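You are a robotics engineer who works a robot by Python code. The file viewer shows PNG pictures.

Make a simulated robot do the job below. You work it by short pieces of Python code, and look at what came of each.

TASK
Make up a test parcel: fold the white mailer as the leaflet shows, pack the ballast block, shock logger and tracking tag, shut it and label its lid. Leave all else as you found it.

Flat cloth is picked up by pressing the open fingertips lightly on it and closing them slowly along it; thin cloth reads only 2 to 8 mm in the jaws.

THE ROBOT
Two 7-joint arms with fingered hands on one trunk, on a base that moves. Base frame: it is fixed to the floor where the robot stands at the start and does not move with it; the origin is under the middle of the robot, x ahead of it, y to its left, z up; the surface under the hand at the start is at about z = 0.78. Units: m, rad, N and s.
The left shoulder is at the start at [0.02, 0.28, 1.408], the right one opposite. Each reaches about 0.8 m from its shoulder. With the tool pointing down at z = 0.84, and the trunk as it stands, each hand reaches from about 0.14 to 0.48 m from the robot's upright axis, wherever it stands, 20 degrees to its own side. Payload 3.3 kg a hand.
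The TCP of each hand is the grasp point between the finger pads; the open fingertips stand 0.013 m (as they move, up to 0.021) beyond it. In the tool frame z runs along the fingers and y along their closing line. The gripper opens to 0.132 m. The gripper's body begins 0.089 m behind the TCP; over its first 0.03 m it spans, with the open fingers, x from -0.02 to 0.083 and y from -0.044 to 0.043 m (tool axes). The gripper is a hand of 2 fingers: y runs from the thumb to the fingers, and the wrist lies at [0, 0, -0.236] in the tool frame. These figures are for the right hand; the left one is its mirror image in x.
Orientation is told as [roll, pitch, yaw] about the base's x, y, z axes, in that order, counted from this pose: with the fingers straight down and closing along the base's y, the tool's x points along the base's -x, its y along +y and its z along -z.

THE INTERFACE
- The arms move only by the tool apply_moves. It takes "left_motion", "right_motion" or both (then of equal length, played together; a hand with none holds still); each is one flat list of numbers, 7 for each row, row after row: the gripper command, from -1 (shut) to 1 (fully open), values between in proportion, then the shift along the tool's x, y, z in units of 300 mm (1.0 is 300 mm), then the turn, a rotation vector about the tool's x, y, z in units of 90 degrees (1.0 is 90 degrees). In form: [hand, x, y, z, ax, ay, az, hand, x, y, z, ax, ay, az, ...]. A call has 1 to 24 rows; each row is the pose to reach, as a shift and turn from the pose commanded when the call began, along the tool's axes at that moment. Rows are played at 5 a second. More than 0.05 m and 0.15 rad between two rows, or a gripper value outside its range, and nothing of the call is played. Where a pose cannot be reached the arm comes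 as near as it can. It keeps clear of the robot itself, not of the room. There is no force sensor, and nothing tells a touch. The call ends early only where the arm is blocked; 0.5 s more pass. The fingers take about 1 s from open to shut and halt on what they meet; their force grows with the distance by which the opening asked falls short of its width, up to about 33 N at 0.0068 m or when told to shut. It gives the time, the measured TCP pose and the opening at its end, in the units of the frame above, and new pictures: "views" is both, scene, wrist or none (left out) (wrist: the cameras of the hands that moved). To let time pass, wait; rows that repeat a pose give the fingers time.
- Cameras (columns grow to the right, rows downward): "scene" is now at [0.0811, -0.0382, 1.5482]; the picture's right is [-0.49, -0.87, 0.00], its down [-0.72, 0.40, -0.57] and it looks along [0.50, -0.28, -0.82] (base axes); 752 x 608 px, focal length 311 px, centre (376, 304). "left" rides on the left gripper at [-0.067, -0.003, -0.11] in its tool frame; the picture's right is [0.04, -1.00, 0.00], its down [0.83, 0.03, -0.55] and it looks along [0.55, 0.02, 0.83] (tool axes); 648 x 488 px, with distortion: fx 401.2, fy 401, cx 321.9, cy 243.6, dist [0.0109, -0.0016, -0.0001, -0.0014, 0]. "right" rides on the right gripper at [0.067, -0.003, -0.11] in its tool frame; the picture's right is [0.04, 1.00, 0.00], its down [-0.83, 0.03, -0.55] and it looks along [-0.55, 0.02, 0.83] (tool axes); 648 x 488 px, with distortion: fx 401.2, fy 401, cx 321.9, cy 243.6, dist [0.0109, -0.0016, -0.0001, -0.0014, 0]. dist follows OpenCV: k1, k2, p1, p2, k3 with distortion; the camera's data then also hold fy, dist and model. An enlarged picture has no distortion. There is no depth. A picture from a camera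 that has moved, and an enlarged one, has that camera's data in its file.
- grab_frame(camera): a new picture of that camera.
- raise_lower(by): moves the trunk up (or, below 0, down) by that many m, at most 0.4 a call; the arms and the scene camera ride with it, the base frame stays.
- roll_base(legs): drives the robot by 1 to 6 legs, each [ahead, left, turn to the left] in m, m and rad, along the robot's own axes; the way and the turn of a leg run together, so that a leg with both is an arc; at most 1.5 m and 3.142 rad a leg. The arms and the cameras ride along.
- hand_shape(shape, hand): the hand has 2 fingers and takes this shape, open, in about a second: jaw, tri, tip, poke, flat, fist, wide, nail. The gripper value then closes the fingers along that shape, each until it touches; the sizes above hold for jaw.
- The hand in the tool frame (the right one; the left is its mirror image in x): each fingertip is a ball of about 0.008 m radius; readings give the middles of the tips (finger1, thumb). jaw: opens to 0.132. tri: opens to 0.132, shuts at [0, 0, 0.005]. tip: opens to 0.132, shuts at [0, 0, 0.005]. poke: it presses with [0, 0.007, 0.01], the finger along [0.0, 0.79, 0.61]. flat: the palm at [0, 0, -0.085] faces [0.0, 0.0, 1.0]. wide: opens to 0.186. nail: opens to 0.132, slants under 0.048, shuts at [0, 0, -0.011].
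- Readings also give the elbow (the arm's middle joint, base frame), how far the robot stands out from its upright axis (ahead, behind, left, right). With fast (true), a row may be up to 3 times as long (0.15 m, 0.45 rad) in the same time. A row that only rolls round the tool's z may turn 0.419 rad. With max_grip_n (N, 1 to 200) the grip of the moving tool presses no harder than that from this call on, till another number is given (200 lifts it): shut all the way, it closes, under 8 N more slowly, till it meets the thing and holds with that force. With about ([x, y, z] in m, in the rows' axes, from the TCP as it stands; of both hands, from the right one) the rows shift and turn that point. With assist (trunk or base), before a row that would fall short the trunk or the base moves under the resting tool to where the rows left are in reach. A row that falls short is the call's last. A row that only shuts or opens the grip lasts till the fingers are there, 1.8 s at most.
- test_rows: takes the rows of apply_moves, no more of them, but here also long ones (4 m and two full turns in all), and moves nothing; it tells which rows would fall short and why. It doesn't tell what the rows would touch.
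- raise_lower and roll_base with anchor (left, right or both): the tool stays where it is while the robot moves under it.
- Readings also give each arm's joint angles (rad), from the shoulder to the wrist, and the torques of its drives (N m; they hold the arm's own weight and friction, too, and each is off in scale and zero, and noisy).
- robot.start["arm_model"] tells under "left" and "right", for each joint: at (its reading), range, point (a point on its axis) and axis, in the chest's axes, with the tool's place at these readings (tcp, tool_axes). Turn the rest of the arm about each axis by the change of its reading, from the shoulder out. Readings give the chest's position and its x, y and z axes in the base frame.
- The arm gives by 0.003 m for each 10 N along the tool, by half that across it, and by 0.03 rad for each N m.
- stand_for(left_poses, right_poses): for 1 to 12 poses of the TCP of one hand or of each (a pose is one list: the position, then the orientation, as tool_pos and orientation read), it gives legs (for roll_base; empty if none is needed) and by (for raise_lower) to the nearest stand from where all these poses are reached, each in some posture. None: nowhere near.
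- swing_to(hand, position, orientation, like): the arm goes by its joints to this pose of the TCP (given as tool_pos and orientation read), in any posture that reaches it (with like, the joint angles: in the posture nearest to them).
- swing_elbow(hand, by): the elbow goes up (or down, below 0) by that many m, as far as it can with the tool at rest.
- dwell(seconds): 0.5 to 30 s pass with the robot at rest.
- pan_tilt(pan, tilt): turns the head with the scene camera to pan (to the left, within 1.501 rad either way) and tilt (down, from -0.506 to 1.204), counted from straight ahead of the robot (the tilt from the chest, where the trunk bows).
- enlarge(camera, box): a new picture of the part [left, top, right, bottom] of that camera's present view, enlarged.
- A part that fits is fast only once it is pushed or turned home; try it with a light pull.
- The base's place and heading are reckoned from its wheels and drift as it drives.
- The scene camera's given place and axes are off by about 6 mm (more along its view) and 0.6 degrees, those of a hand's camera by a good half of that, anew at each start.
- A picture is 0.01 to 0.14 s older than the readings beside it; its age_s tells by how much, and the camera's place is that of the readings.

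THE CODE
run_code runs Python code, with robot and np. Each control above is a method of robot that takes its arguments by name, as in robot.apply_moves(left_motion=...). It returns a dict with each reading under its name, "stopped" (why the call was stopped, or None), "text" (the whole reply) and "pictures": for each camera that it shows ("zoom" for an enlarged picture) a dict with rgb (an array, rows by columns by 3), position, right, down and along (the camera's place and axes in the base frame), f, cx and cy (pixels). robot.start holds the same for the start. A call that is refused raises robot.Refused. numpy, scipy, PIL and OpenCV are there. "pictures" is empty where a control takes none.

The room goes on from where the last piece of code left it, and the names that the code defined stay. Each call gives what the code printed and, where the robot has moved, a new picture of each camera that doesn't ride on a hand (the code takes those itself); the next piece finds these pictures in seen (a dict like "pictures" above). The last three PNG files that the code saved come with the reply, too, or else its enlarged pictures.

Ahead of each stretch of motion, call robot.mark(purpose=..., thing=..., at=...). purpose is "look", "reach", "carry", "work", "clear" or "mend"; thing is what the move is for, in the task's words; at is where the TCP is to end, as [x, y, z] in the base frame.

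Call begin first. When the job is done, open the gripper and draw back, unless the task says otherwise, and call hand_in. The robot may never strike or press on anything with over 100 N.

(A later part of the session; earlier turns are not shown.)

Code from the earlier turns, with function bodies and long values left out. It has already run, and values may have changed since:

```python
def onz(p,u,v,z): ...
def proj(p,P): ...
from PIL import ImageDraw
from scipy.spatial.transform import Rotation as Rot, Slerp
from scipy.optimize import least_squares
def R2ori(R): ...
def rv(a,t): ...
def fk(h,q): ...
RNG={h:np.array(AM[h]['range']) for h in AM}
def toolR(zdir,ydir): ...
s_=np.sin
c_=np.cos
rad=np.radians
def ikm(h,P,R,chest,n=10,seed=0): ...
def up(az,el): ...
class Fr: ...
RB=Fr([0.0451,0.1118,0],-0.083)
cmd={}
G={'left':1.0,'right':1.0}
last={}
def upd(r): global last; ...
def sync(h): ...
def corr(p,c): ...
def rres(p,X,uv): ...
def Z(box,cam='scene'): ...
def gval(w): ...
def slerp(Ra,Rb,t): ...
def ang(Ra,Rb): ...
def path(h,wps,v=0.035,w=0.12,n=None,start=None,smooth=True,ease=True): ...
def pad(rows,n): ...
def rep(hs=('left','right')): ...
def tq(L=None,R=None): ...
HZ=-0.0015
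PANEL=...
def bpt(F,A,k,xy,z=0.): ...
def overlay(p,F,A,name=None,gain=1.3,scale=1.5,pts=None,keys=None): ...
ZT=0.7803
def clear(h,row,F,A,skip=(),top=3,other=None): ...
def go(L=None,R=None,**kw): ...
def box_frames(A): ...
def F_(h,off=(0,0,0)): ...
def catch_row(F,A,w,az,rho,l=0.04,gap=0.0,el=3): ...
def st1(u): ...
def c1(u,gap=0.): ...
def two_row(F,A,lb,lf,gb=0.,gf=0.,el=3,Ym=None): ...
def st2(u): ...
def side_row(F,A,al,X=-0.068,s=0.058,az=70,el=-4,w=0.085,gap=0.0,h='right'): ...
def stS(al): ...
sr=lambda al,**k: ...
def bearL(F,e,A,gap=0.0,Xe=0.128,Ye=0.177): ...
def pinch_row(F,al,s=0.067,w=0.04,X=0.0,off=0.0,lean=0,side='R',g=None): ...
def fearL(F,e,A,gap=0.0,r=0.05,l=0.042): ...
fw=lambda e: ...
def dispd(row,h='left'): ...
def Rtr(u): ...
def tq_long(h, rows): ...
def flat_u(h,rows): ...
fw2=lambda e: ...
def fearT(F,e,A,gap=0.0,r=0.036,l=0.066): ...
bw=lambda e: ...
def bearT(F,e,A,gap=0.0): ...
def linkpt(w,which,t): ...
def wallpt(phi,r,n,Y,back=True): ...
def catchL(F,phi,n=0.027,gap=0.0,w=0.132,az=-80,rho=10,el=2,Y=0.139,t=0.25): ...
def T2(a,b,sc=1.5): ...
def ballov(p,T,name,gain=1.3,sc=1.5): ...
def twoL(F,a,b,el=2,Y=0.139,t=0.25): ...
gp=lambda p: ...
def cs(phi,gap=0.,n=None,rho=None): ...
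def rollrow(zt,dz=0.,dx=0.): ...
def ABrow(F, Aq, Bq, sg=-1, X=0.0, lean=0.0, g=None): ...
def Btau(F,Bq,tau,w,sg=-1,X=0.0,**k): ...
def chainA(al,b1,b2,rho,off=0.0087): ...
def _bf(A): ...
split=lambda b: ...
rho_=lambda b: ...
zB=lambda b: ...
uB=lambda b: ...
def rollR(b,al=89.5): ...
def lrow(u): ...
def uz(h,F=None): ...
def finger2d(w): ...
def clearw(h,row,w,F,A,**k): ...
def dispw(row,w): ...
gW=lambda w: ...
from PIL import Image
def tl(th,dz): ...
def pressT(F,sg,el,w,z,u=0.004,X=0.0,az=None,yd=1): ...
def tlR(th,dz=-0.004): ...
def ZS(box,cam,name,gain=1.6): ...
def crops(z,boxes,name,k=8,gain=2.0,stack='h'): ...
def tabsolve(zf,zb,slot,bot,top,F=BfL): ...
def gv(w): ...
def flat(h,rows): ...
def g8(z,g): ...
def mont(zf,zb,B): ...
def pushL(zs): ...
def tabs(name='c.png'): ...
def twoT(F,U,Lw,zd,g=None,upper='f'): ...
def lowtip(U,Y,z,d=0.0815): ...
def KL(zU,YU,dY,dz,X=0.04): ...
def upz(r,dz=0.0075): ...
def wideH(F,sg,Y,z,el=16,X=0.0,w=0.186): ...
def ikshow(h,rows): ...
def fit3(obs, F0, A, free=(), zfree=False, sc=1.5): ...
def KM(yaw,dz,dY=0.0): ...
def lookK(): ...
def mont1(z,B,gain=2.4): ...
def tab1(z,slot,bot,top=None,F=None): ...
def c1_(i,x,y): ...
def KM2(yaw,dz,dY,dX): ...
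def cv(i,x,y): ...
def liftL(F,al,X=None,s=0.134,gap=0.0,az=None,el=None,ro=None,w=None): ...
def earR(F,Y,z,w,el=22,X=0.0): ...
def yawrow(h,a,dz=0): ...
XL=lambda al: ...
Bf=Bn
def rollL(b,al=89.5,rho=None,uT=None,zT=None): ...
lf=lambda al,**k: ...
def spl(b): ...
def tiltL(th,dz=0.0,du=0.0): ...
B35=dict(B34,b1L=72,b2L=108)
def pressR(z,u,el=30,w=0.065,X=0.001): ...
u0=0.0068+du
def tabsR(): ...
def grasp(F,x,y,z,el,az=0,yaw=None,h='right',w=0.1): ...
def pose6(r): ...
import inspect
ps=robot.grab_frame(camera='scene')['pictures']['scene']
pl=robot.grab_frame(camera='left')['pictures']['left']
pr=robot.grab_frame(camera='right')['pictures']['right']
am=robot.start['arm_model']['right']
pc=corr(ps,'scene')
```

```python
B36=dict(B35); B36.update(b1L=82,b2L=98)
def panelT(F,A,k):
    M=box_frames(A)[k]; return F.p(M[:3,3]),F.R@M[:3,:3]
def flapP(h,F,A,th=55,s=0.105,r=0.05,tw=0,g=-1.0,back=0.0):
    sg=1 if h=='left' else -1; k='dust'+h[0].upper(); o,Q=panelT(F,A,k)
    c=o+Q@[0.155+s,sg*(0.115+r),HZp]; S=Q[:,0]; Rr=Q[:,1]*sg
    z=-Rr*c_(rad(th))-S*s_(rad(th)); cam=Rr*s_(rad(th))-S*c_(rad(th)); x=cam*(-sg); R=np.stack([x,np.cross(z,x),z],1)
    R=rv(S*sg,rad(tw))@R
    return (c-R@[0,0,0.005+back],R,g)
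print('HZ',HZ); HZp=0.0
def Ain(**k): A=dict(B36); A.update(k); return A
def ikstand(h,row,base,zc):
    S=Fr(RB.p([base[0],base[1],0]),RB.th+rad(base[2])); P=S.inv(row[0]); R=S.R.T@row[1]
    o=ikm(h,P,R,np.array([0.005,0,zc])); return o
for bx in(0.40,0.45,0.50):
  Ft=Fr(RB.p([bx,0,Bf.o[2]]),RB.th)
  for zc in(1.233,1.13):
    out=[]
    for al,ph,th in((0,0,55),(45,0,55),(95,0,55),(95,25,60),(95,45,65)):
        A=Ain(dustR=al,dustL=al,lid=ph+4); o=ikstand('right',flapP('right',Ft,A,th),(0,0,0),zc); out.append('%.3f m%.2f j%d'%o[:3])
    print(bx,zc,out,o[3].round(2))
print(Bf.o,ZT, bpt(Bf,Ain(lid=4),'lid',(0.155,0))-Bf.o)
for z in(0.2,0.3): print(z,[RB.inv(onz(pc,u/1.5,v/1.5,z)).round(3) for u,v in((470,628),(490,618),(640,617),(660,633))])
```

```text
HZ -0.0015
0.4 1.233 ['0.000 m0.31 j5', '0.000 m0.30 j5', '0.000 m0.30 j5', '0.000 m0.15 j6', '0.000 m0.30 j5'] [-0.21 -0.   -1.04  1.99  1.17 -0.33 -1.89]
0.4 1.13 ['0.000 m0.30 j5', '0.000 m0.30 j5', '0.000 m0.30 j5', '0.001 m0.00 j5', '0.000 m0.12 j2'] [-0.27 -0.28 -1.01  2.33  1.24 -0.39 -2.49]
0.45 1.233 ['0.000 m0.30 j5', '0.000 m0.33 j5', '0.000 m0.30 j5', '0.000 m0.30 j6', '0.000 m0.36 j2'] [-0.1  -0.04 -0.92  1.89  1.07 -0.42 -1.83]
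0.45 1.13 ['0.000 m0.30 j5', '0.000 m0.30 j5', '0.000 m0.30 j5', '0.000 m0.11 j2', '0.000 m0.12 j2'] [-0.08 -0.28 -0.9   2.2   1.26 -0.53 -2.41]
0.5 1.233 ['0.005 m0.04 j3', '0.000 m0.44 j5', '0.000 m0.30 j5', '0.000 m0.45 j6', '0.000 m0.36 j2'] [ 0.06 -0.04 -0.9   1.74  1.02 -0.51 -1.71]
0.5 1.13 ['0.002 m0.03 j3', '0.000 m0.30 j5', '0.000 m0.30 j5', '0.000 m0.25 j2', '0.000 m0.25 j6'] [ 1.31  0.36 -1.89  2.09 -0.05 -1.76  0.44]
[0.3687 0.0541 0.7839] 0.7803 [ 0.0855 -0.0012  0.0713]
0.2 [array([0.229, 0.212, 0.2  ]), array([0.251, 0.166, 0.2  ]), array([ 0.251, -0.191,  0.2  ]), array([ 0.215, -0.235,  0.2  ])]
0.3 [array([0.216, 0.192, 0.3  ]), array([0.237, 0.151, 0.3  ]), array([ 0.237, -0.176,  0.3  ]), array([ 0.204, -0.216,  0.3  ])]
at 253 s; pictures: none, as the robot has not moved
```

```python
HZp=-0.0015
Ft=Fr(RB.p([0.45,0.05,Bf.o[2]]),RB.th)
TB=Fr(RB.p([0,0,ZT]),RB.th)
def gp(F,x,y,z,el,az,flip=False,w=0.1):
    R=F.r(toolR(up(az,el),np.array([-s_(rad(az)),c_(rad(az)),0])*(-1 if flip else 1))); return (F.p([x,y,z])-R@[0,0,0.005],R,gval(w))
r_=gp(TB,0.9,0,0.01,55,0); print('cam dir (RB)',RB.R.T@r_[1][:,0])
for base in[(0.07,-0.08,50),(0.09,-0.08,50),(0.08,-0.08,60),(0.1,-0.08,40)]:
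  for zc in(1.233,1.18):
    out=[]
    for nm,row in(('log50',gp(TB,0.92,-0.245,0.012,50,0,True)),('log60',gp(TB,0.92,-0.245,0.012,60,0,True)),('bal60',gp(TB,0.8,-0.215,0.01,60,0,True)),('bal75',gp(TB,0.8,-0.215,0.01,75,0,True)),('tag90',gp(TB,0.37,-0.353,0.01,90,-45,True)),
                  ('pl50 az90',gp(Ft,0,0.06,0.012,50,90,True)),('pl60 az0',gp(Ft,0.02,0,0.012,65,0,True)),('pl60 az90',gp(Ft,0,0,0.012,60,90,True)),('pl90',gp(Ft,0,-0.06,0.012,90,90,True))):
        o=ikstand('right',row,base,zc); out.append(nm+' %.3f m%.2f j%d'%o[:3])
    print(base,zc,out)
```

```text
cam dir (RB) [-0.8192 -0.     -0.5736]
(0.07, -0.08, 50) 1.233 ['log50 0.000 m0.81 j4', 'log60 0.000 m0.53 j4', 'bal60 0.000 m0.78 j7', 'bal75 0.000 m0.55 j5', 'tag90 0.000 m0.05 j4', 'pl50 az90 0.000 m0.56 j7', 'pl60 az0 0.000 m0.24 j3', 'pl60 az90 0.000 m0.18 j2', 'pl90 0.000 m0.39 j5']
(0.07, -0.08, 50) 1.18 ['log50 0.000 m1.00 j2', 'log60 0.000 m0.81 j4', 'bal60 0.000 m0.65 j5', 'bal75 0.000 m0.39 j5', 'tag90 0.022 m0.00 j4', 'pl50 az90 0.000 m0.21 j7', 'pl60 az0 0.000 m0.25 j3', 'pl60 az90 0.000 m0.18 j6', 'pl90 0.000 m0.30 j5']
(0.09, -0.08, 50) 1.233 ['log50 0.000 m0.93 j7', 'log60 0.000 m0.79 j4', 'bal60 0.000 m0.76 j3', 'bal75 0.000 m0.55 j5', 'tag90 0.000 m0.03 j4', 'pl50 az90 0.000 m0.53 j4', 'pl60 az0 0.000 m0.23 j3', 'pl60 az90 0.000 m0.18 j2', 'pl90 0.000 m0.30 j5']
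(0.09, -0.08, 50) 1.18 ['log50 0.000 m0.95 j2', 'log60 0.000 m0.81 j6', 'bal60 0.000 m0.64 j5', 'bal75 0.000 m0.39 j5', 'tag90 0.027 m0.00 j4', 'pl50 az90 0.000 m0.18 j7', 'pl60 az0 0.000 m0.25 j3', 'pl60 az90 0.000 m0.22 j6', 'pl90 0.000 m0.30 j5']
(0.08, -0.08, 60) 1.233 ['log50 0.000 m0.93 j2', 'log60 0.000 m0.91 j4', 'bal60 0.000 m0.87 j4', 'bal75 0.000 m0.72 j5', 'tag90 0.000 m0.11 j4', 'pl50 az90 0.000 m0.39 j4', 'pl60 az0 0.000 m0.19 j3', 'pl60 az90 0.000 m0.18 j7', 'pl90 0.000 m0.30 j5']
(0.08, -0.08, 60) 1.18 ['log50 0.000 m0.95 j6', 'log60 0.000 m0.76 j6', 'bal60 0.000 m0.74 j4', 'bal75 0.000 m0.68 j1', 'tag90 0.012 m0.00 j4', 'pl50 az90 0.000 m0.16 j7', 'pl60 az0 0.000 m0.20 j3', 'pl60 az90 0.000 m0.08 j4', 'pl90 0.000 m0.17 j4']
(0.1, -0.08, 40) 1.233 ['log50 0.000 m0.78 j4', 'log60 0.000 m0.47 j4', 'bal60 0.000 m0.75 j5', 'bal75 0.000 m0.51 j6', 'tag90 0.000 m0.00 j4', 'pl50 az90 0.000 m0.58 j7', 'pl60 az0 0.000 m0.20 j2', 'pl60 az90 0.000 m0.18 j7', 'pl90 0.000 m0.36 j5']
(0.1, -0.08, 40) 1.18 ['log50 0.000 m0.92 j2', 'log60 0.000 m0.78 j4', 'bal60 0.000 m0.57 j5', 'bal75 0.000 m0.34 j5', 'tag90 0.036 m0.00 j4', 'pl50 az90 0.000 m0.25 j7', 'pl60 az0 0.000 m0.19 j2', 'pl60 az90 0.000 m0.26 j7', 'pl90 0.000 m0.30 j5']
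at 253 s; pictures: none, as the robot has not moved
```

```python
def moveF(row,F0,F1,dz=0.): return (F1.p(F0.inv(row[0]))+[0,0,dz],F1.R@F0.R.T@row[1],row[2])
l0=(cmd['left'][0],cmd['left'][1],G['left'])
l0u=(l0[0]+[0,0,0.0015],l0[1],-1.0); l1=moveF(l0,Bf,Ft,0.0015)
Rw=[pressR(0.075,u0+0.005),pressR(0.092,u0+0.008)]
Rw+=path('right',[earR(Bf,0.06,0.125,0.07,el=34),earR(Bf,-0.03,0.165,0.08,el=42)],v=0.028,start=Rw[-1],ease=False,n=7)
Lw=[l0,l0,l0u,l0u,l0u]+path('left',[l1],start=l0u,n=9)
for i in(1,2,3,4,5,6,8):
    print(i,clear('right',pad(Rw,14)[i],Bf,B36,other=Lw[i]))
robot.mark(purpose='carry',thing='white mailer',at=[float(v) for v in l1[0]])
r=go(L=Lw,R=Rw,max_grip_n=14,views='both')
print(F_('left'),F_('right'))
pl=corr(r['pictures']['left'],'left'); pr=corr(r['pictures']['right'],'right'); ps=corr(r['pictures']['scene'],'scene')
overlay(pr,Ft,B36,'r.png'); overlay(pl,Ft,B36,'l.png')
zs=Z([250,120,520,340]); overlay(zs,Ft,B36,'a.png',scale=1.3)
```

```text
1 ttip-inL 11, ftip-inL 11, ttip-spL 11
2 fhub1-lid 22, ttip-other fprox 22, fmid-lid 26
3 fhub1-lid 23, fmid-lid 28, fhub2-lid 31
4 fhub1-lid 24, fmid-lid 29, fhub2-lid 32
5 fhub1-lid 25, fmid-lid 30, fhub2-lid 32
6 fhub1-lid 26, fmid-lid 30, fhub2-lid 32
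8 fhub1-lid 28, fmid-lid 32, fhub2-lid 33
left RB [0.4489 0.1749 0.8194] err mm [-1.1  0.  -1.9] rot [ 0.    -0.002  0.   ] w 0.0117 
   q [1.627, 0.288, -2.187, 1.332, -0.843, 0.239, 1.114] tau [14.36, -1.45, 3.77, -0.94, 0.21, 0.02, 0.08] tips [[-0.0002, 0.0123, 0.004], [0.0003, -0.0085, 0.0041]]
right RB [ 0.3304 -0.0656  0.9521] err mm [ 0.8 -1.3 -0.1] rot [ 0.007  0.001 -0.006] w 0.0804 
   q [1.44, 0.794, -1.695, 2.044, -0.639, 0.148, 2.73] tau [8.03, 0.46, 3.65, 1.31, 0.91, 0.16, -0.1] tips [[0.0002, 0.0486, 0.0057], [0.0004, -0.0481, 0.0052]]
t 256.2 chest [0.0546, 0.1084, 1.2327]
[-0.   0.1  1. ] [-0.4  4.  -4.4]
at 256 s; pictures: scene, r.png, l.png, a.png
```

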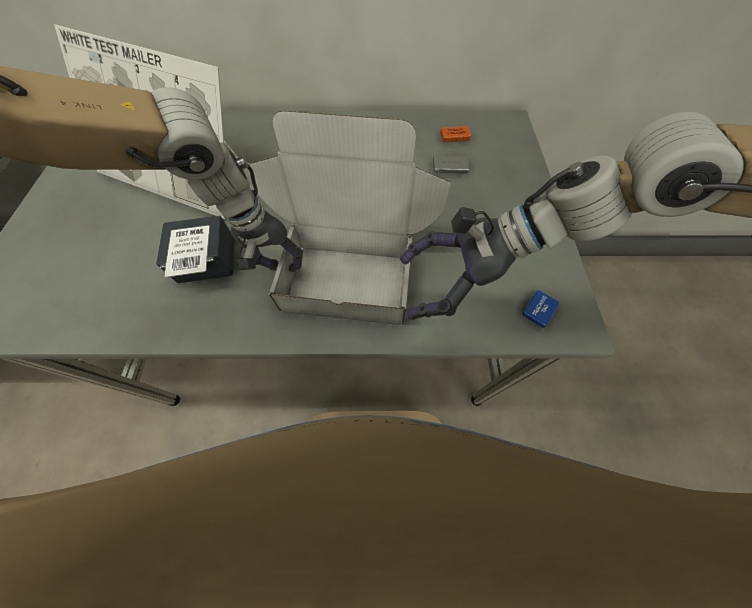

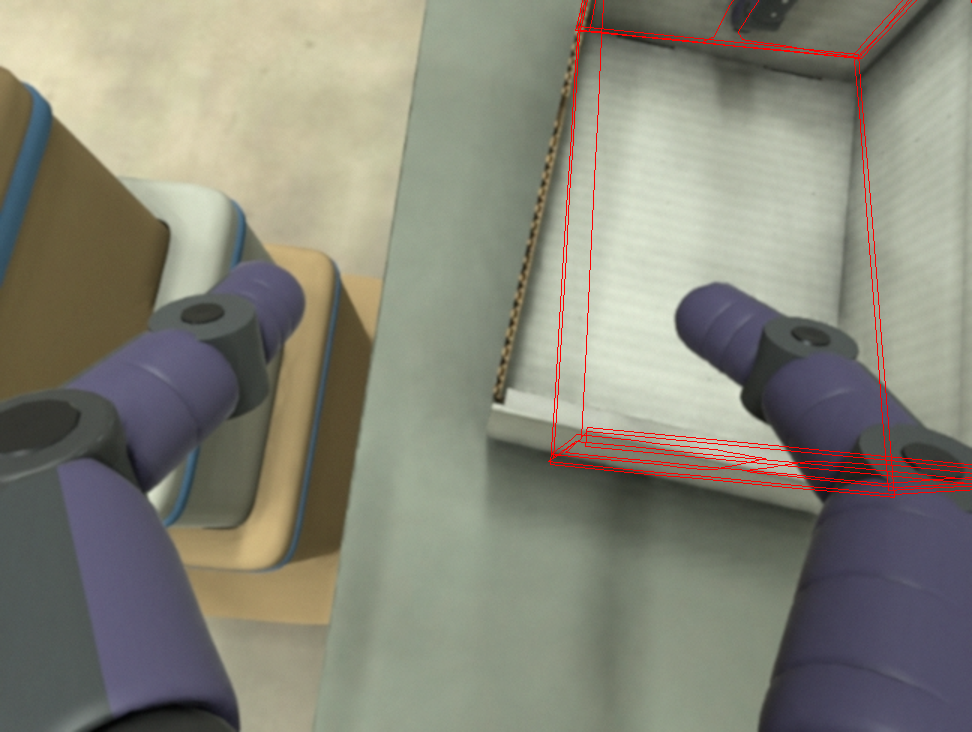

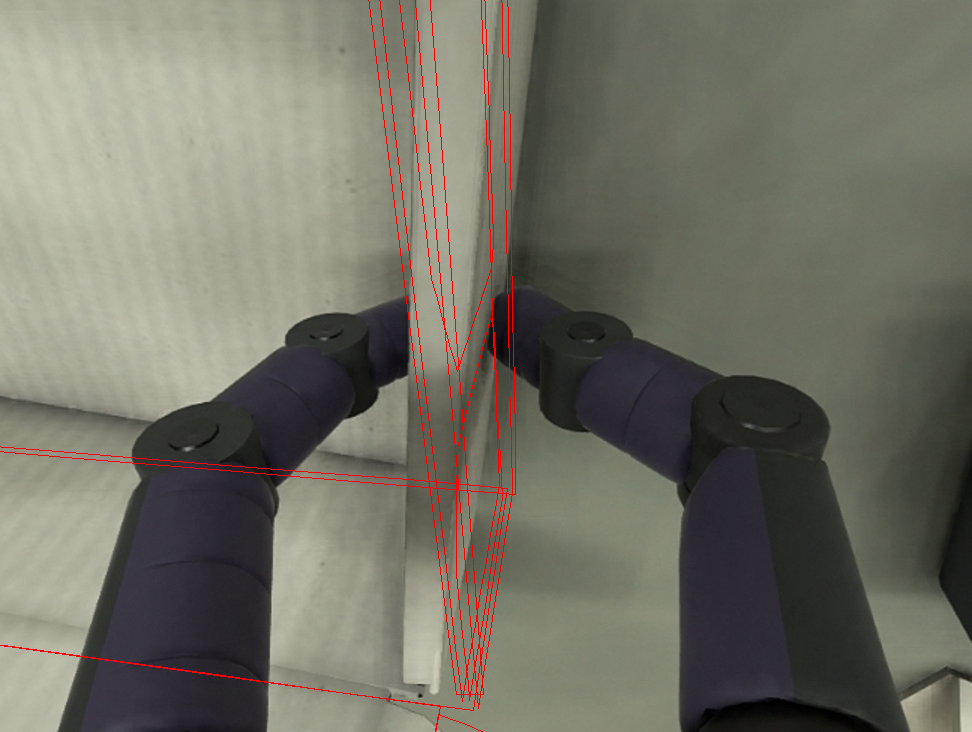

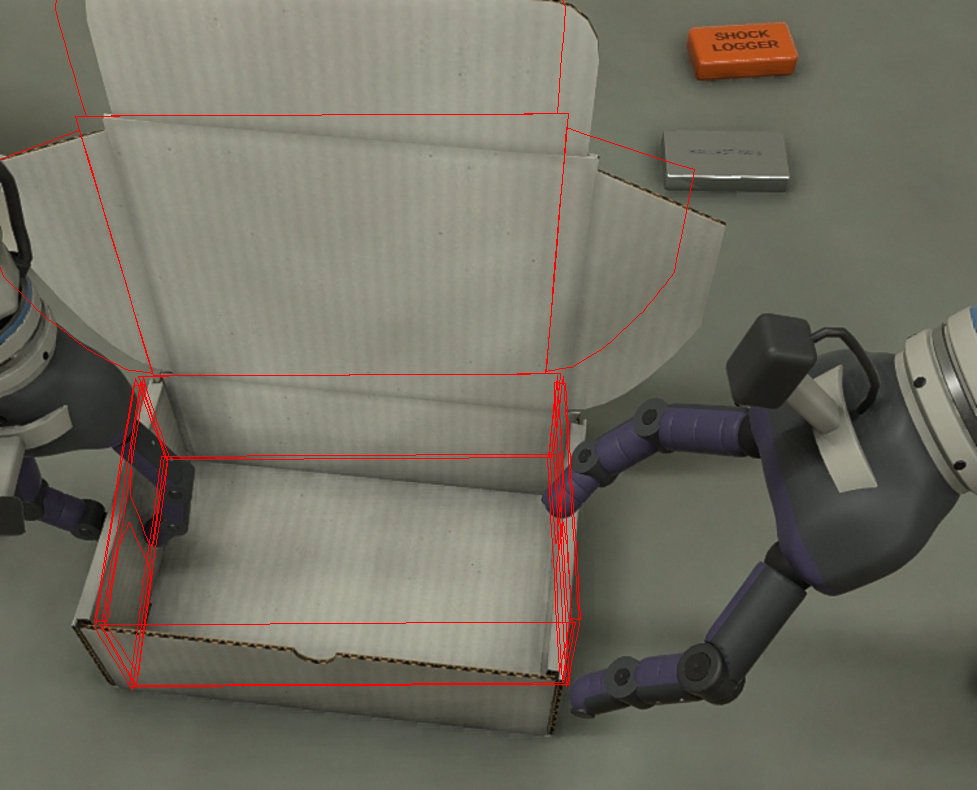

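```python
obs=[(zs,'front',(-0.154,0.1235,-0.003),(77,624)),(zs,'front',(-0.154,-0.1235,-0.003),(560,679)),(zs,'base',(-0.085,0.1265,-0.003),(114,686)),(zs,'base',(-0.085,-0.1265,-0.003),(550,735)),
     (zs,'lid',(0.314,0.115,0),(105,116)),(zs,'lid',(0.314,-0.115,0),(598,157)),(zs,'dustR',(0.285,-0.179,0),(725,224))]
Bf,B36=fit3(obs,Ft,B36,free=('lid',),sc=1.3); print(RB.inv(Bf.o),np.degrees(Bf.th-RB.th))
c0=cmd['left']; lo=(c0[0],c0[1],gval(0.035))
Rup=Bf.r(toolR([0,0,-1],Bf.R.T@c0[1][:,1]*[1,1,0]))
Lw=[(c0[0],c0[1],gval(0.02)),lo]+path('left',[(c0[0]+Bf.R@[0,-0.004,0.05],slerp(c0[1],Rup,0.4),gval(0.045)),(c0[0]+Bf.R@[-0.03,0.0,0.11],slerp(c0[1],Rup,0.6),gval(0.06))],start=lo,n=6)
for x in Lw: print(clear('left',x,Bf,B36))
```

```text
shift mm [-13.    0.1   0. ] yaw -7.37 {'lid': np.float64(-1.8)} res [ 4.  0. -4. -3. -1.  2.  1.  2.  0. -0. -0. -0.  1.  0.  0.]
[0.437  0.0501 0.7839] -7.374292328964597
ftip-inL 3, ttip-sideL 6, fdist-inL 7
ftip-inL 10, ttip-sideL 13, fdist-inL 14
ftip-inL 12, ttip-sideL 14, fdist-inL 16
ttip-sideL 15, ttip-spL 16, ftip-inL 16
ttip-spL 21, ttip-sideL 21, ftip-inL 25
ttip-spL 38, ttip-sideL 38, ftip-inL 42
ttip-spL 58, ttip-sideL 58, ftip-inL 60
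ttip-spL 67, ttip-sideL 67, ftip-inL 69
at 256 s; pictures: none, as the robot has not moved
```

```python
robot.mark(purpose='clear',thing='white mailer',at=[float(v) for v in Lw[-1][0]])
r=go(L=Lw,views='both')
pl=corr(r['pictures']['left'],'left'); overlay(pl,Bf,B36,'l.png')
zs=Z([250,120,520,340]); overlay(zs,Bf,B36,'a.png',scale=1.3)
zr=ZS([370,0,600,110],'right','r.png',1.5)
```

```text
left RB [0.4188 0.1793 0.9315] err mm [-1.5  0.6  0.2] rot [0.003 0.    0.003] w 0.0596 
   q [1.89, 0.342, -2.061, 1.644, -1.107, 0.269, 1.3] tau [13.98, -0.42, 4.59, -0.62, 0.15, 0.01, 0.03] tips [[0.0002, 0.0384, 0.0051], [0.0003, -0.0376, 0.0038]]
t 259.8 chest [0.0545, 0.1085, 1.2327]
at 260 s; pictures: scene, l.png, a.png, r.png
```

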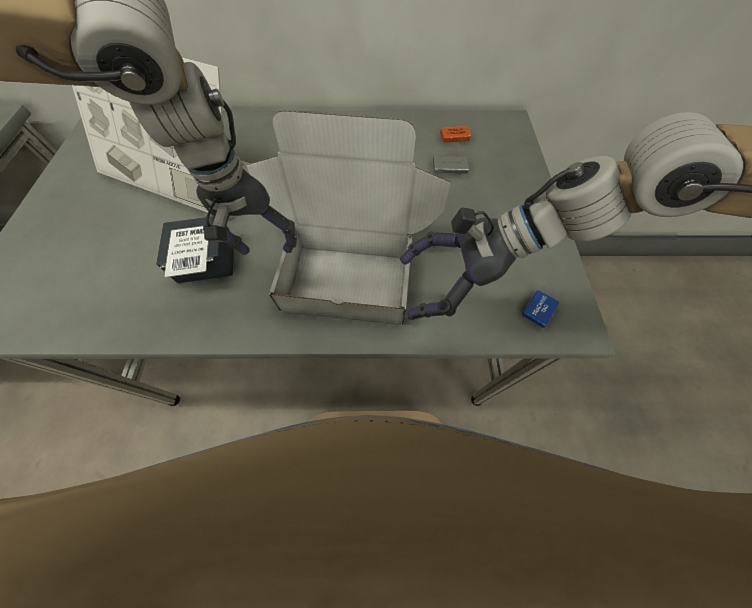

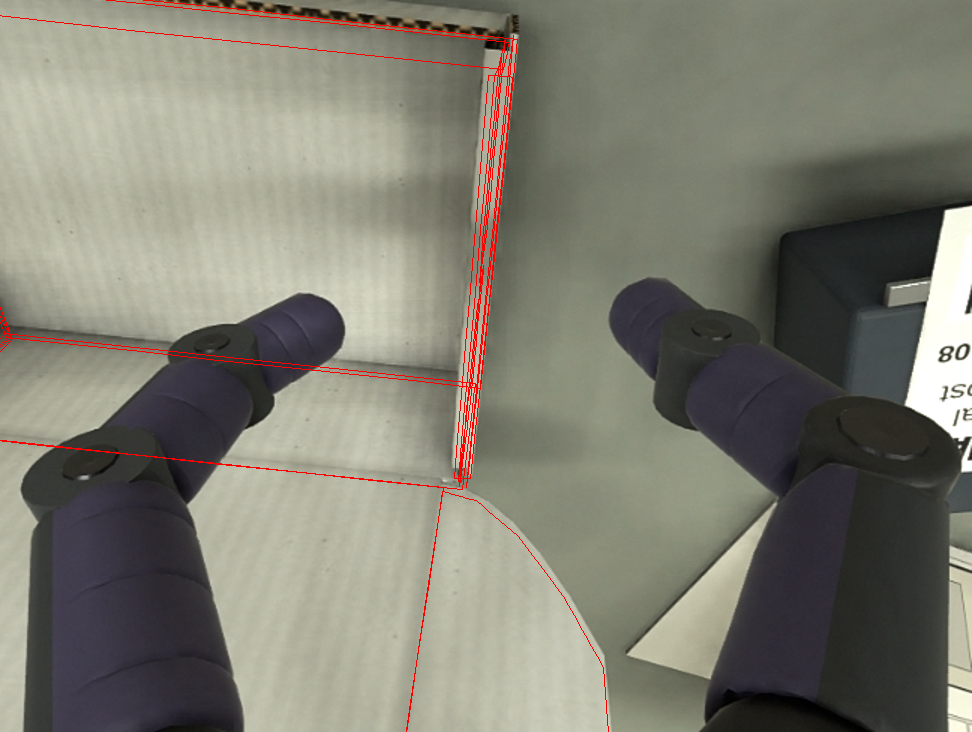

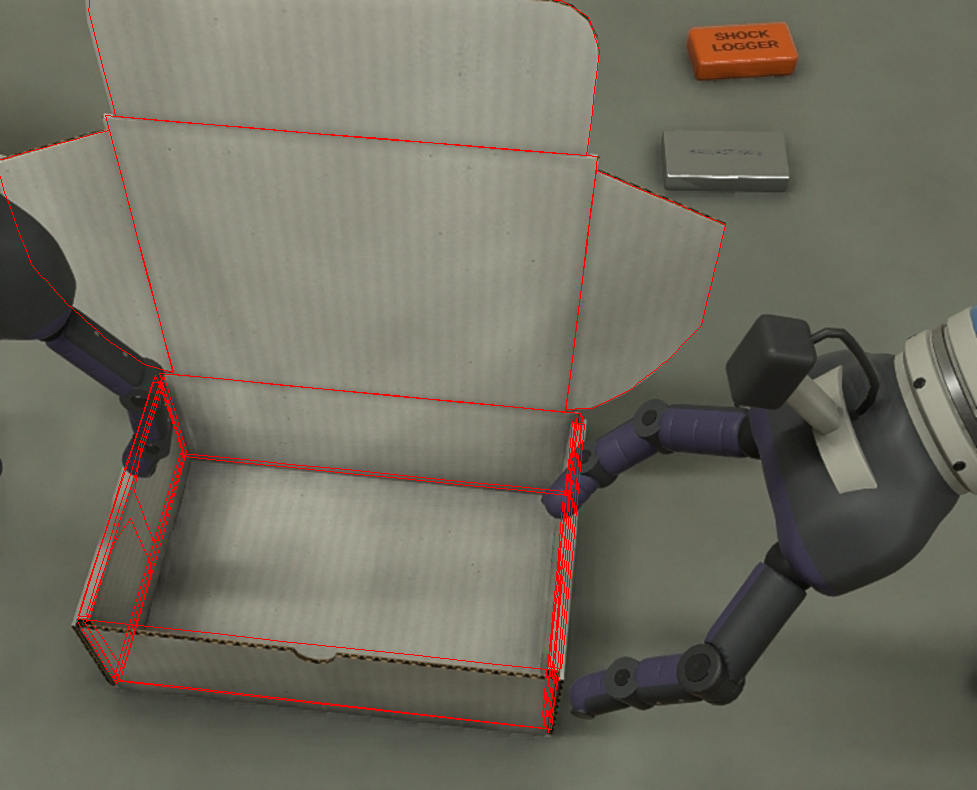

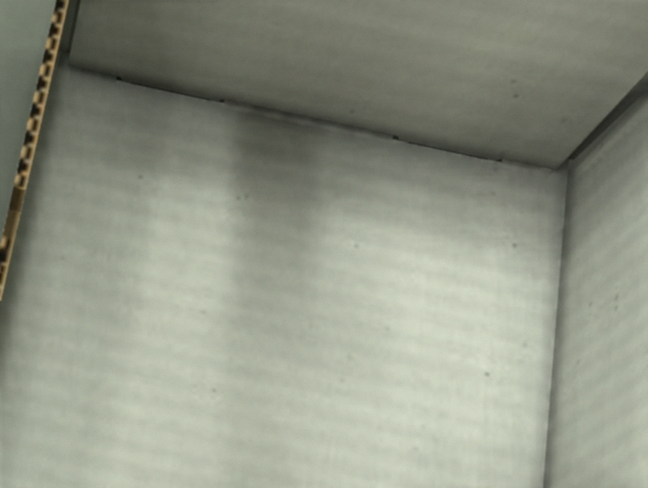

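```python
zi2=Z([420,115,490,180]); Image.fromarray(g8(zi2,1.3)).save('a.png'); print(zi2['rgb'].shape)
def basepose():
    x,y,th=last['robot x, y, heading']; return Fr([x,y,0],th)
def leg(F0,F1):
    d=F0.inv(F1.o)[:2]; ps_=F1.th-F0.th
    if abs(ps_)<1e-4: return [float(d[0]),float(d[1]),0.0]
    M=np.array([[s_(ps_),-(1-c_(ps_))],[1-c_(ps_),s_(ps_)]])/ps_; a=np.linalg.solve(M,d); return [float(a[0]),float(a[1]),float(ps_)]
S0=basepose(); S1=Fr(RB.p([0.08,-0.08,0]),RB.th+rad(50)); print(leg(S0,S1))
pre=gp(TB,0.735,-0.235,0.15,66,0,w=0.118); pre0=moveF(pre,S1,S0); print(RB.inv(pre0[0]))
Rw=path('right',[gp(TB,0.35,-0.30,0.18,64,35,w=0.1),pre0],v=0.042,w=0.13)
print(len(Rw),tq(R=Rw))
for x in Rw[:8:2]: print(clear('right',x,Bf,B36))
```

```text
(608, 752, 3)
[0.039950828149505645, -0.10976399822927883, 0.8726646259971648]
[ 0.301  -0.5998  0.9349]
31 every row is in reach
ftip-spR 85, ftip-inR 85, ftip-sideR 86
ftip-spR 93, ftip-inR 93, ftip-sideR 93
ftip-sideR 102, ftip-spR 102, ftip-inR 103
ftip-spR 112, ftip-sideR 112, ftip-inR 114
at 260 s; pictures: scene, a.png
```

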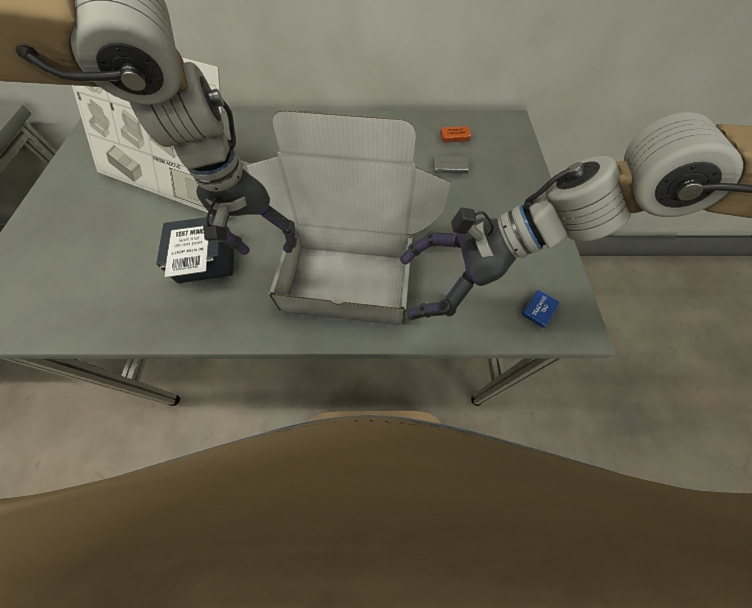

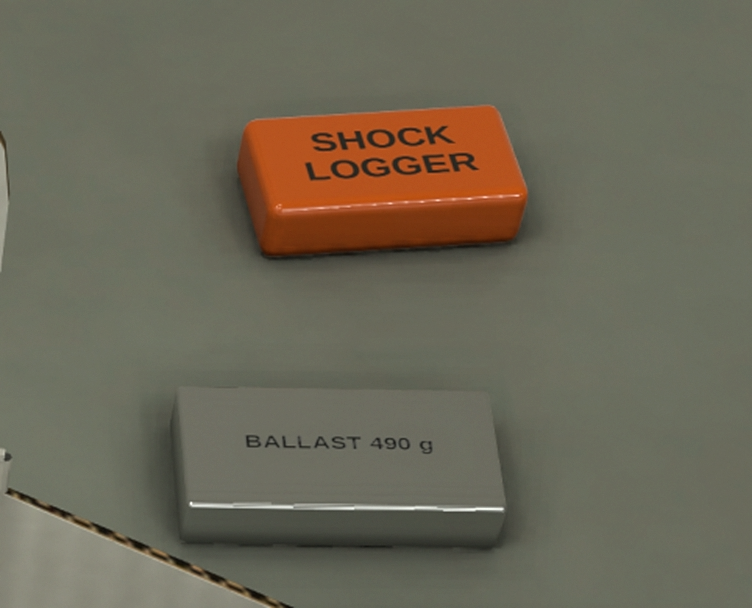

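```python
def fitcub(obs,x0,fix=None):
    # obs: (pic,(sx,sy,sz),(u,v)); x=[x,y,yaw,lx,ly,h] in RB, on the table
    def f(x):
        F=Fr(RB.p([x[0],x[1],ZT]),RB.th+x[2])
        return np.r_[np.concatenate([rres(p,F.p([a[0]*x[3]/2,a[1]*x[4]/2,a[2]*x[5]]),np.array(uv,float)) for p,a,uv in obs]),(x-x0)*np.array(fix if fix is not None else [1e-4]*6)]
    s=least_squares(f,np.array(x0,float)); print(s.x.round(4),'yaw',np.degrees(s.x[2]).round(1),'res mm',(s.fun[:2*len(obs)]*1000).round(1)); return s.x
xb=fitcub([(zi2,(1,1,1),(176,387)),(zi2,(1,-1,1),(491,391)),(zi2,(-1,-1,1),(507,509)),(zi2,(-1,1,1),(183,504)),(zi2,(-1,1,0),(181,543)),(zi2,(-1,-1,0),(502,548))],[0.8,-0.215,0,0.045,0.088,0.016])
xl=fitcub([(zi2,(1,1,1),(240,120)),(zi2,(1,-1,1),(501,104)),(zi2,(-1,-1,1),(530,194)),(zi2,(-1,1,1),(266,211)),(zi2,(-1,1,0),(262,258)),(zi2,(-1,-1,0),(522,241))],[0.92,-0.245,0,0.04,0.08,0.025])
pre=gp(TB,xb[0]-0.06,xb[1]-0.015,0.14,66,0,True,w=0.118); pre0=moveF(pre,S1,S0)
Rw=path('right',[gp(TB,0.35,-0.30,0.175,60,30,True,w=0.1),pre0],v=0.042,w=0.13)
print(len(Rw),tq(R=Rw))
robot.mark(purpose='reach',thing='ballast block',at=[float(v) for v in pre[0]])
r=go(R=Rw,max_grip_n=200)
```

```text
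[ 0.8021 -0.2154 -0.0298  0.0496  0.0913  0.0127] yaw -1.7 res mm [-0.2 -0.1  0.   0.1  1.   0.2  0.9  0.2 -0.7 -0.2 -1.  -0.2]
[ 0.929  -0.2435  0.0895  0.0438  0.0813  0.015 ] yaw 5.1 res mm [ 0.2  0.  -0.3  0.   1.   0.2  0.7  0.1 -0.9 -0.2 -0.6 -0.1]
21 right hand would fall short: row 5, 6, 7, 8, 9, 10, 11, 12, 13, 14, 15, 16, 17, 18, 19, 20, 21 (row 5: joint 5, 7 at its end (1 is at the shoulder); short by 0.017 m and 0.087 rad; another posture of the arm reaches the last pose; with assist the robot looks for a place from which the rows are in reach)
Traceback (most recent call last):
  File "code233", line 13, in <module>
    r=go(R=Rw,max_grip_n=200)
  File "code41", line 13, in go
    if not t_.startswith('every'): raise RuntimeError(t_)
                                   ^^^^^^^^^^^^^^^^^^^^^^
RuntimeError: right hand would fall short: row 5, 6, 7, 8, 9, 10, 11, 12, 13, 14, 15, 16, 17, 18, 19, 20, 21 (row 5: joint 5, 7 at its end (1 is at the shoulder); short by 0.017 m and 0.087 rad; another posture of the arm reaches the last pose; with assist the robot looks for a place from which the rows are in reach)
at 260 s; pictures: scene
```

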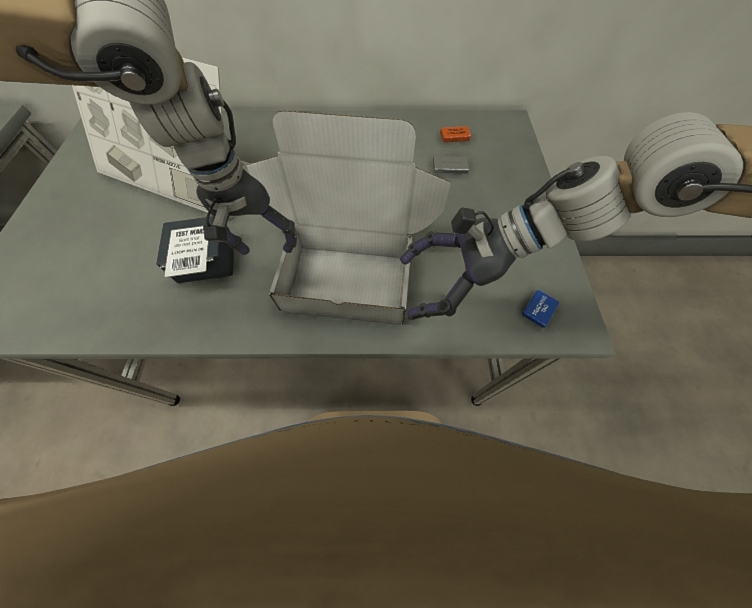

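```python
def chestT():
    return np.array(last['chest position']),np.array(last['chest axes']).T
def ikq(h,row,q0,base=None,qw=1e-3,dz=0.):
    C,Rc=chestT()
    if base is not None:
        S=basepose(); C=base.p(S.inv(C)); Rc=base.R@S.R.T@Rc
    C=C+[0,0,dz]
    P=Rc.T@(row[0]-C); R=Rc.T@row[1]; lo,hi=RNG[h][:,0],RNG[h][:,1]; q0=np.clip(np.array(q0,float),lo+1e-3,hi-1e-3)
    def f(q):
        p,Rq,_,_=fk(h,q); pen=np.maximum(0,lo+0.35-q)+np.maximum(0,q-hi+0.35)
        return np.r_[p-P,0.2*Rot.from_matrix(Rq@R.T).as_rotvec(),0.004*pen,qw*(q-q0)]
    s=least_squares(f,q0,bounds=(lo,hi)); return s.x,np.linalg.norm(s.fun[:6])
def fkw(h,q):
    C,Rc=chestT(); p,R,pts,_=fk(h,q); return C+Rc@p,Rc@R,C+pts@Rc.T
q=np.array(last['right_joint angles'])
qt,e=ikq('right',pre0,[0.6,0.9,-0.3,1.6,0,-1.0,1.6]); print(qt.round(2),e,'elbow',RB.inv(fkw('right',qt)[2][3]))
for u in np.linspace(0,1,9):
    P,R,pts=fkw('right',q+(qt-q)*u); print(RB.inv(P).round(3),clear('right',(P,R,0.3),Bf,B36,top=2))
# later poses, from the turned stand
qq=qt
for nm,row in(('bal',gp(TB,xb[0],xb[1],0.01,66,0,True)),('up',gp(TB,0.68,-0.25,0.13,66,10,True)),('mid',gp(TB,0.5,-0.22,0.14,66,50,True)),('over',gp(Bf,0,-0.02,0.13,66,90,True)),('in',gp(Bf,0,0,0.012,66,90,True))):
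    qq,e=ikq('right',row,qq,S1); print(nm,qq.round(2),round(e,4))
```

```text
[ 0.16  0.35  0.68  2.02  0.28 -1.95  1.51] 3.342498293644617e-05 elbow [ 0.0854 -0.3978  0.9717]
[ 0.327 -0.065  0.954] ftip-spR 85, ftip-inR 85
[ 0.407 -0.01   1.038] fhub2-tuck 68, fhub1-tuck 68
[ 0.486 -0.014  1.136] ftip-tuck 71, fdist-tuck 74
[ 0.554 -0.086  1.213] thub2-tuck 97, tdist-tuck 99
[ 0.598 -0.212  1.24 ] thub1-tuck 161, tmid-tuck 165
[ 0.599 -0.36   1.204] thub1-tuck 246, thub1-dustR 252
[ 0.545 -0.491  1.118] thub1-dustR 299, tprox-dustR 305
[ 0.441 -0.575  1.014] ttip-table 220, ftip-table 224
[ 0.309 -0.602  0.925] ttip-table 132, ftip-table 132
bal [ 0.27  0.25  0.73  1.48  0.19 -1.41  1.48] 0.0
up [ 0.18  0.07  0.99  2.26  0.06 -2.01  1.21] 0.0004
mid [-0.51  0.27  0.35  2.51  1.47 -2.01  0.12] 0.0771
over [ 0.69  0.7  -1.4   2.51  1.47 -2.01  1.12] 0.0061
in [-0.06  0.1  -0.51  2.13  1.17 -1.64  0.38] 0.0
at 260 s; pictures: none, as the robot has not moved
```

```python
def track(h,rows,q0,base=None,dz=0.,pr=3):
    q=np.array(q0,float); out=[]
    for i,x in enumerate(rows):
        qn,e=ikq(h,x,q,base,qw=2e-3,dz=dz); m=np.minimum(qn-RNG[h][:,0],RNG[h][:,1]-qn); out.append((e,m.min(),m.argmin()+1,np.abs(qn-q).max())); q=qn
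        if pr and i%pr==0: print('  ',i,q.round(2),'e %.4f'%e)
    o=np.array(out); print('max err %.4f min margin %.2f j%d max step %.2f'%(o[:,0].max(),o[:,1].min(),o[o[:,1].argmin(),2],o[1:,3].max())); return q
for flip,el,q0 in((False,80,[1.0,1.0,-1.0,1.0,0,-1,-0.5]),(False,80,[0.3,0.3,0.5,1.4,0,-1.4,-1.5]),(True,70,[0.27,0.25,0.73,1.48,0.19,-1.41,1.48])):
    for dz in(0.12,0.18):
        g0=gp(TB,xb[0],xb[1],0.01+dz,el,0,flip); qa,e=ikq('right',g0,q0,S1,dz=dz)
        rows=path('right',[gp(TB,0.52,-0.25,0.11,el,45,flip),gp(Bf,-0.01,-0.2,0.115,el,80,flip),gp(Bf,0,0,0.115,el,90,flip),gp(Bf,0,0,0.012,el,90,flip)],start=g0)
        print(flip,el,dz); track('right',rows,qa,S1,dz,pr=5)
```

```text
False 80 0.12
   0 [ 0.75  1.2  -0.92  1.09 -1.16 -0.27  0.56] e 0.0000
   5 [ 0.35  1.59 -1.12  2.   -0.68 -0.39  0.61] e 0.0000
   10 [ 0.26  1.47 -1.27  2.4  -0.56 -0.82  0.28] e 0.0000
   15 [ 1.12  0.8  -1.83  2.32 -1.21 -0.79  0.93] e 0.0000
   20 [ 1.17  0.53 -1.88  1.77 -0.94 -0.55  0.54] e 0.0000
max err 0.0002 min margin 0.04 j4 max step 0.31
False 80 0.18
   0 [ 0.74  1.19 -0.92  1.08 -1.15 -0.27  0.55] e 0.0000
   5 [ 0.28  1.48 -1.12  1.87 -0.61 -0.4   0.54] e 0.0000
   10 [ 0.13  1.34 -1.28  2.17 -0.32 -0.78  0.05] e 0.0000
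   15 [ 0.51  0.84 -1.26  2.09 -1.13 -0.92  0.38] e 0.0000
   20 [ 0.76  0.52 -1.46  1.51 -0.92 -0.69  0.09] e 0.0000
max err 0.0000 min margin 0.28 j4 max step 0.24
False 80 0.12
   0 [ 0.37  0.35  0.76  1.32 -0.   -1.64 -1.57] e 0.0000
   5 [ 0.11 -0.14  1.1   2.02 -0.12 -1.81 -2.2 ] e 0.0000
   10 [-0.47 -0.27  0.46  2.4   0.65 -1.74 -2.86] e 0.0001
   15 [-0.4   0.08 -0.19  2.33  0.27 -1.74 -2.1 ] e 0.0000
   20 [-0.06 -0.03 -0.25  1.83  0.17 -1.59 -2.07] e 0.0000
max err 0.0001 min margin 0.03 j2 max step 0.32
False 80 0.18
   0 [ 0.37  0.35  0.76  1.31 -0.   -1.62 -1.57] e 0.0000
   5 [ 0.1  -0.15  1.13  1.89 -0.22 -1.67 -2.13] e 0.0000
   10 [-0.33 -0.4   0.62  2.16  0.6  -1.56 -3.  ] e 0.0091
   15 [-0.42 -0.   -0.2   2.12  0.57 -1.51 -2.44] e 0.0000
   20 [-0.06 -0.14 -0.18  1.59  0.38 -1.36 -2.36] e 0.0000
max err 0.0091 min margin 0.00 j2 max step 0.63
True 70 0.12
   0 [ 0.26  0.24  0.77  1.51  0.16 -1.5   1.43] e 0.0000
   5 [ 0.23 -0.29  1.3   2.1   0.07 -1.67  0.53] e 0.0000
   10 [-0.35 -0.37  0.61  2.39  1.23 -1.77 -0.46] e 0.0001
   15 [-0.47  0.02 -0.27  2.37  0.98 -1.54  0.35] e 0.0001
   20 [-0.17 -0.29 -0.07  1.89  0.6  -1.39  0.36] e 0.0001
max err 0.0001 min margin 0.00 j2 max step 0.36
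True 70 0.18
   0 [ 0.26  0.24  0.77  1.5   0.16 -1.49  1.43] e 0.0000
   5 [ 0.29 -0.31  1.46  1.96 -0.21 -1.53  0.67] e 0.0000
   10 [ 0.8  -0.4   2.48  2.14 -0.69 -1.59 -0.24] e 0.0001
   15 [ 0.87 -0.4   2.57  1.99 -1.47 -1.8   0.18] e 0.0494
   20 [ 0.79 -0.4   2.57  1.64 -1.47 -1.68  0.09] e 0.1072
max err 0.1072 min margin 0.00 j2 max step 2.28
at 260 s; pictures: none, as the robot has not moved
```

```python
pre=gp(TB,xb[0]-0.04,xb[1]-0.02,0.125,78,np.degrees(xb[2]),False,w=0.12); pre0=moveF(pre,S1,S0)
mid=(TB.p([0.39,-0.33,0.15]),slerp(cmd['right'][1],pre0[1],0.5),gval(0.1))
Rw=path('right',[mid,pre0],v=0.04,w=0.12)
print(len(Rw),tq(R=Rw),np.degrees(ang(cmd['right'][1],pre0[1])))
print([clear('right',x,Bf,B36,top=1) for x in Rw[::2]])
robot.mark(purpose='reach',thing='ballast block',at=[float(v) for v in pre[0]])
r=go(R=Rw,max_grip_n=200,views='scene'); print(RB.inv(last['right_elbow']),last['stands out'])
```

```text
16 every row is in reach 68.34103837112252
['ftip-spR 82', 'fhub1-dustR 93', 'ftip-dustR 108', 'ttip-table 135', 'ttip-table 129', 'ttip-table 124', 'ttip-table 120', 'ttip-table 118']
right RB [ 0.3178 -0.6216  0.9071] err mm [-0.9 -0.  -3.1] rot [ 0.009  0.004 -0.001] w 0.1185 
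   q [1.981, 1.478, -2.121, 1.573, -1.297, -0.133, 0.986] tau [4.64, -3.74, 3.35, -0.45, 0.08, -0.09, -0.03] tips [[0.0003, 0.0683, 0.0052], [-0.0002, -0.0679, 0.0053]]
t 264.1 chest [0.0549, 0.1081, 1.2343]
[ 0.0777 -0.5694  1.2429] [0.461, 0.3, 0.423, 0.677]
at 264 s; pictures: scene
```

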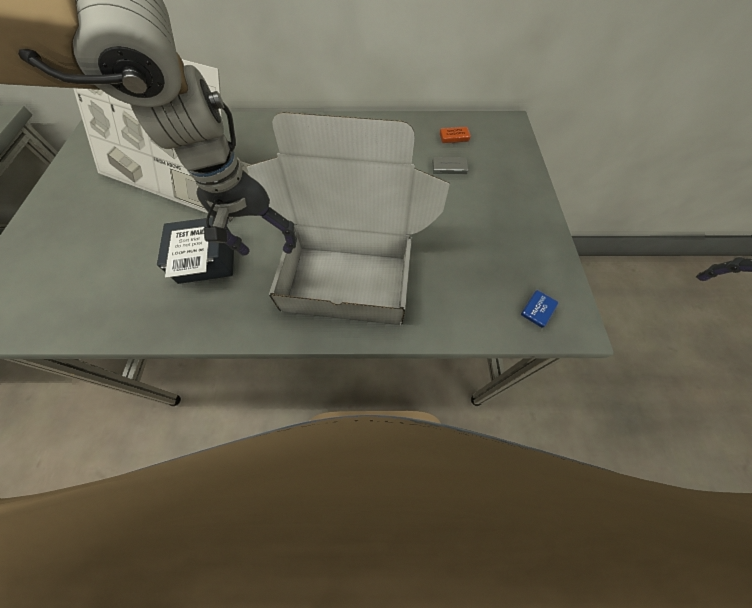

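```python
S0=basepose(); lg=leg(S0,S1)
r=upd(robot.roll_base(legs=[lg])); print(r['stopped'],r['robot x, y, heading'],RB.inv(basepose().o),np.degrees(basepose().th-RB.th))
sync('left'); sync('right'); rep()
pr=corr(robot.grab_frame(camera='right')['pictures']['right'],'right')
def cubov(p,xs,name,gain=1.3,scale=1.5):
    im=Image.fromarray(g8(p,gain)); im=im.resize((int(im.width*scale),int(im.height*scale)),Image.BICUBIC); d=ImageDraw.Draw(im)
    for x in xs:
        F=Fr(RB.p([x[0],x[1],ZT]),RB.th+x[2])
        for z in(0,x[5]):
            P=F.p(np.array([[a*x[3]/2,b*x[4]/2,z] for a,b in((1,1),(1,-1),(-1,-1),(-1,1),(1,1))])); d.line([tuple(u) for u in (proj(p,P)+0.5)*scale-0.5],fill=(255,0,0))
    im.save(name)
cubov(pr,[xb,xl],'r.png')
ps=corr(r['pictures']['scene'],'scene'); overlay(ps,Bf,B36,'s.png')
```

```text
None [0.1187, 0.028, 0.815] [ 0.0803 -0.0774  0.    ] 51.45161000274792
left RB [0.1974 0.3591 0.93  ] err mm [0. 0. 0.] rot [0. 0. 0.] w 0.0594 
   q [1.885, 0.346, -2.065, 1.641, -1.101, 0.265, 1.293] tau [13.74, -1.39, 4.49, -1.28, 0.06, 0.14, -0.04] tips [[0.0002, 0.0384, 0.0051], [0.0003, -0.0376, 0.0038]]
right RB [ 0.7612 -0.217   0.9067] err mm [0. 0. 0.] rot [0. 0. 0.] w 0.1183 
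   q [1.983, 1.48, -2.121, 1.573, -1.297, -0.133, 0.986] tau [4.55, -4.22, 3.16, -0.84, 0.17, -0.04, -0.09] tips [[0.0003, 0.0683, 0.0052], [-0.0002, -0.0679, 0.0053]]
at 267 s; pictures: scene, r.png, s.png
```

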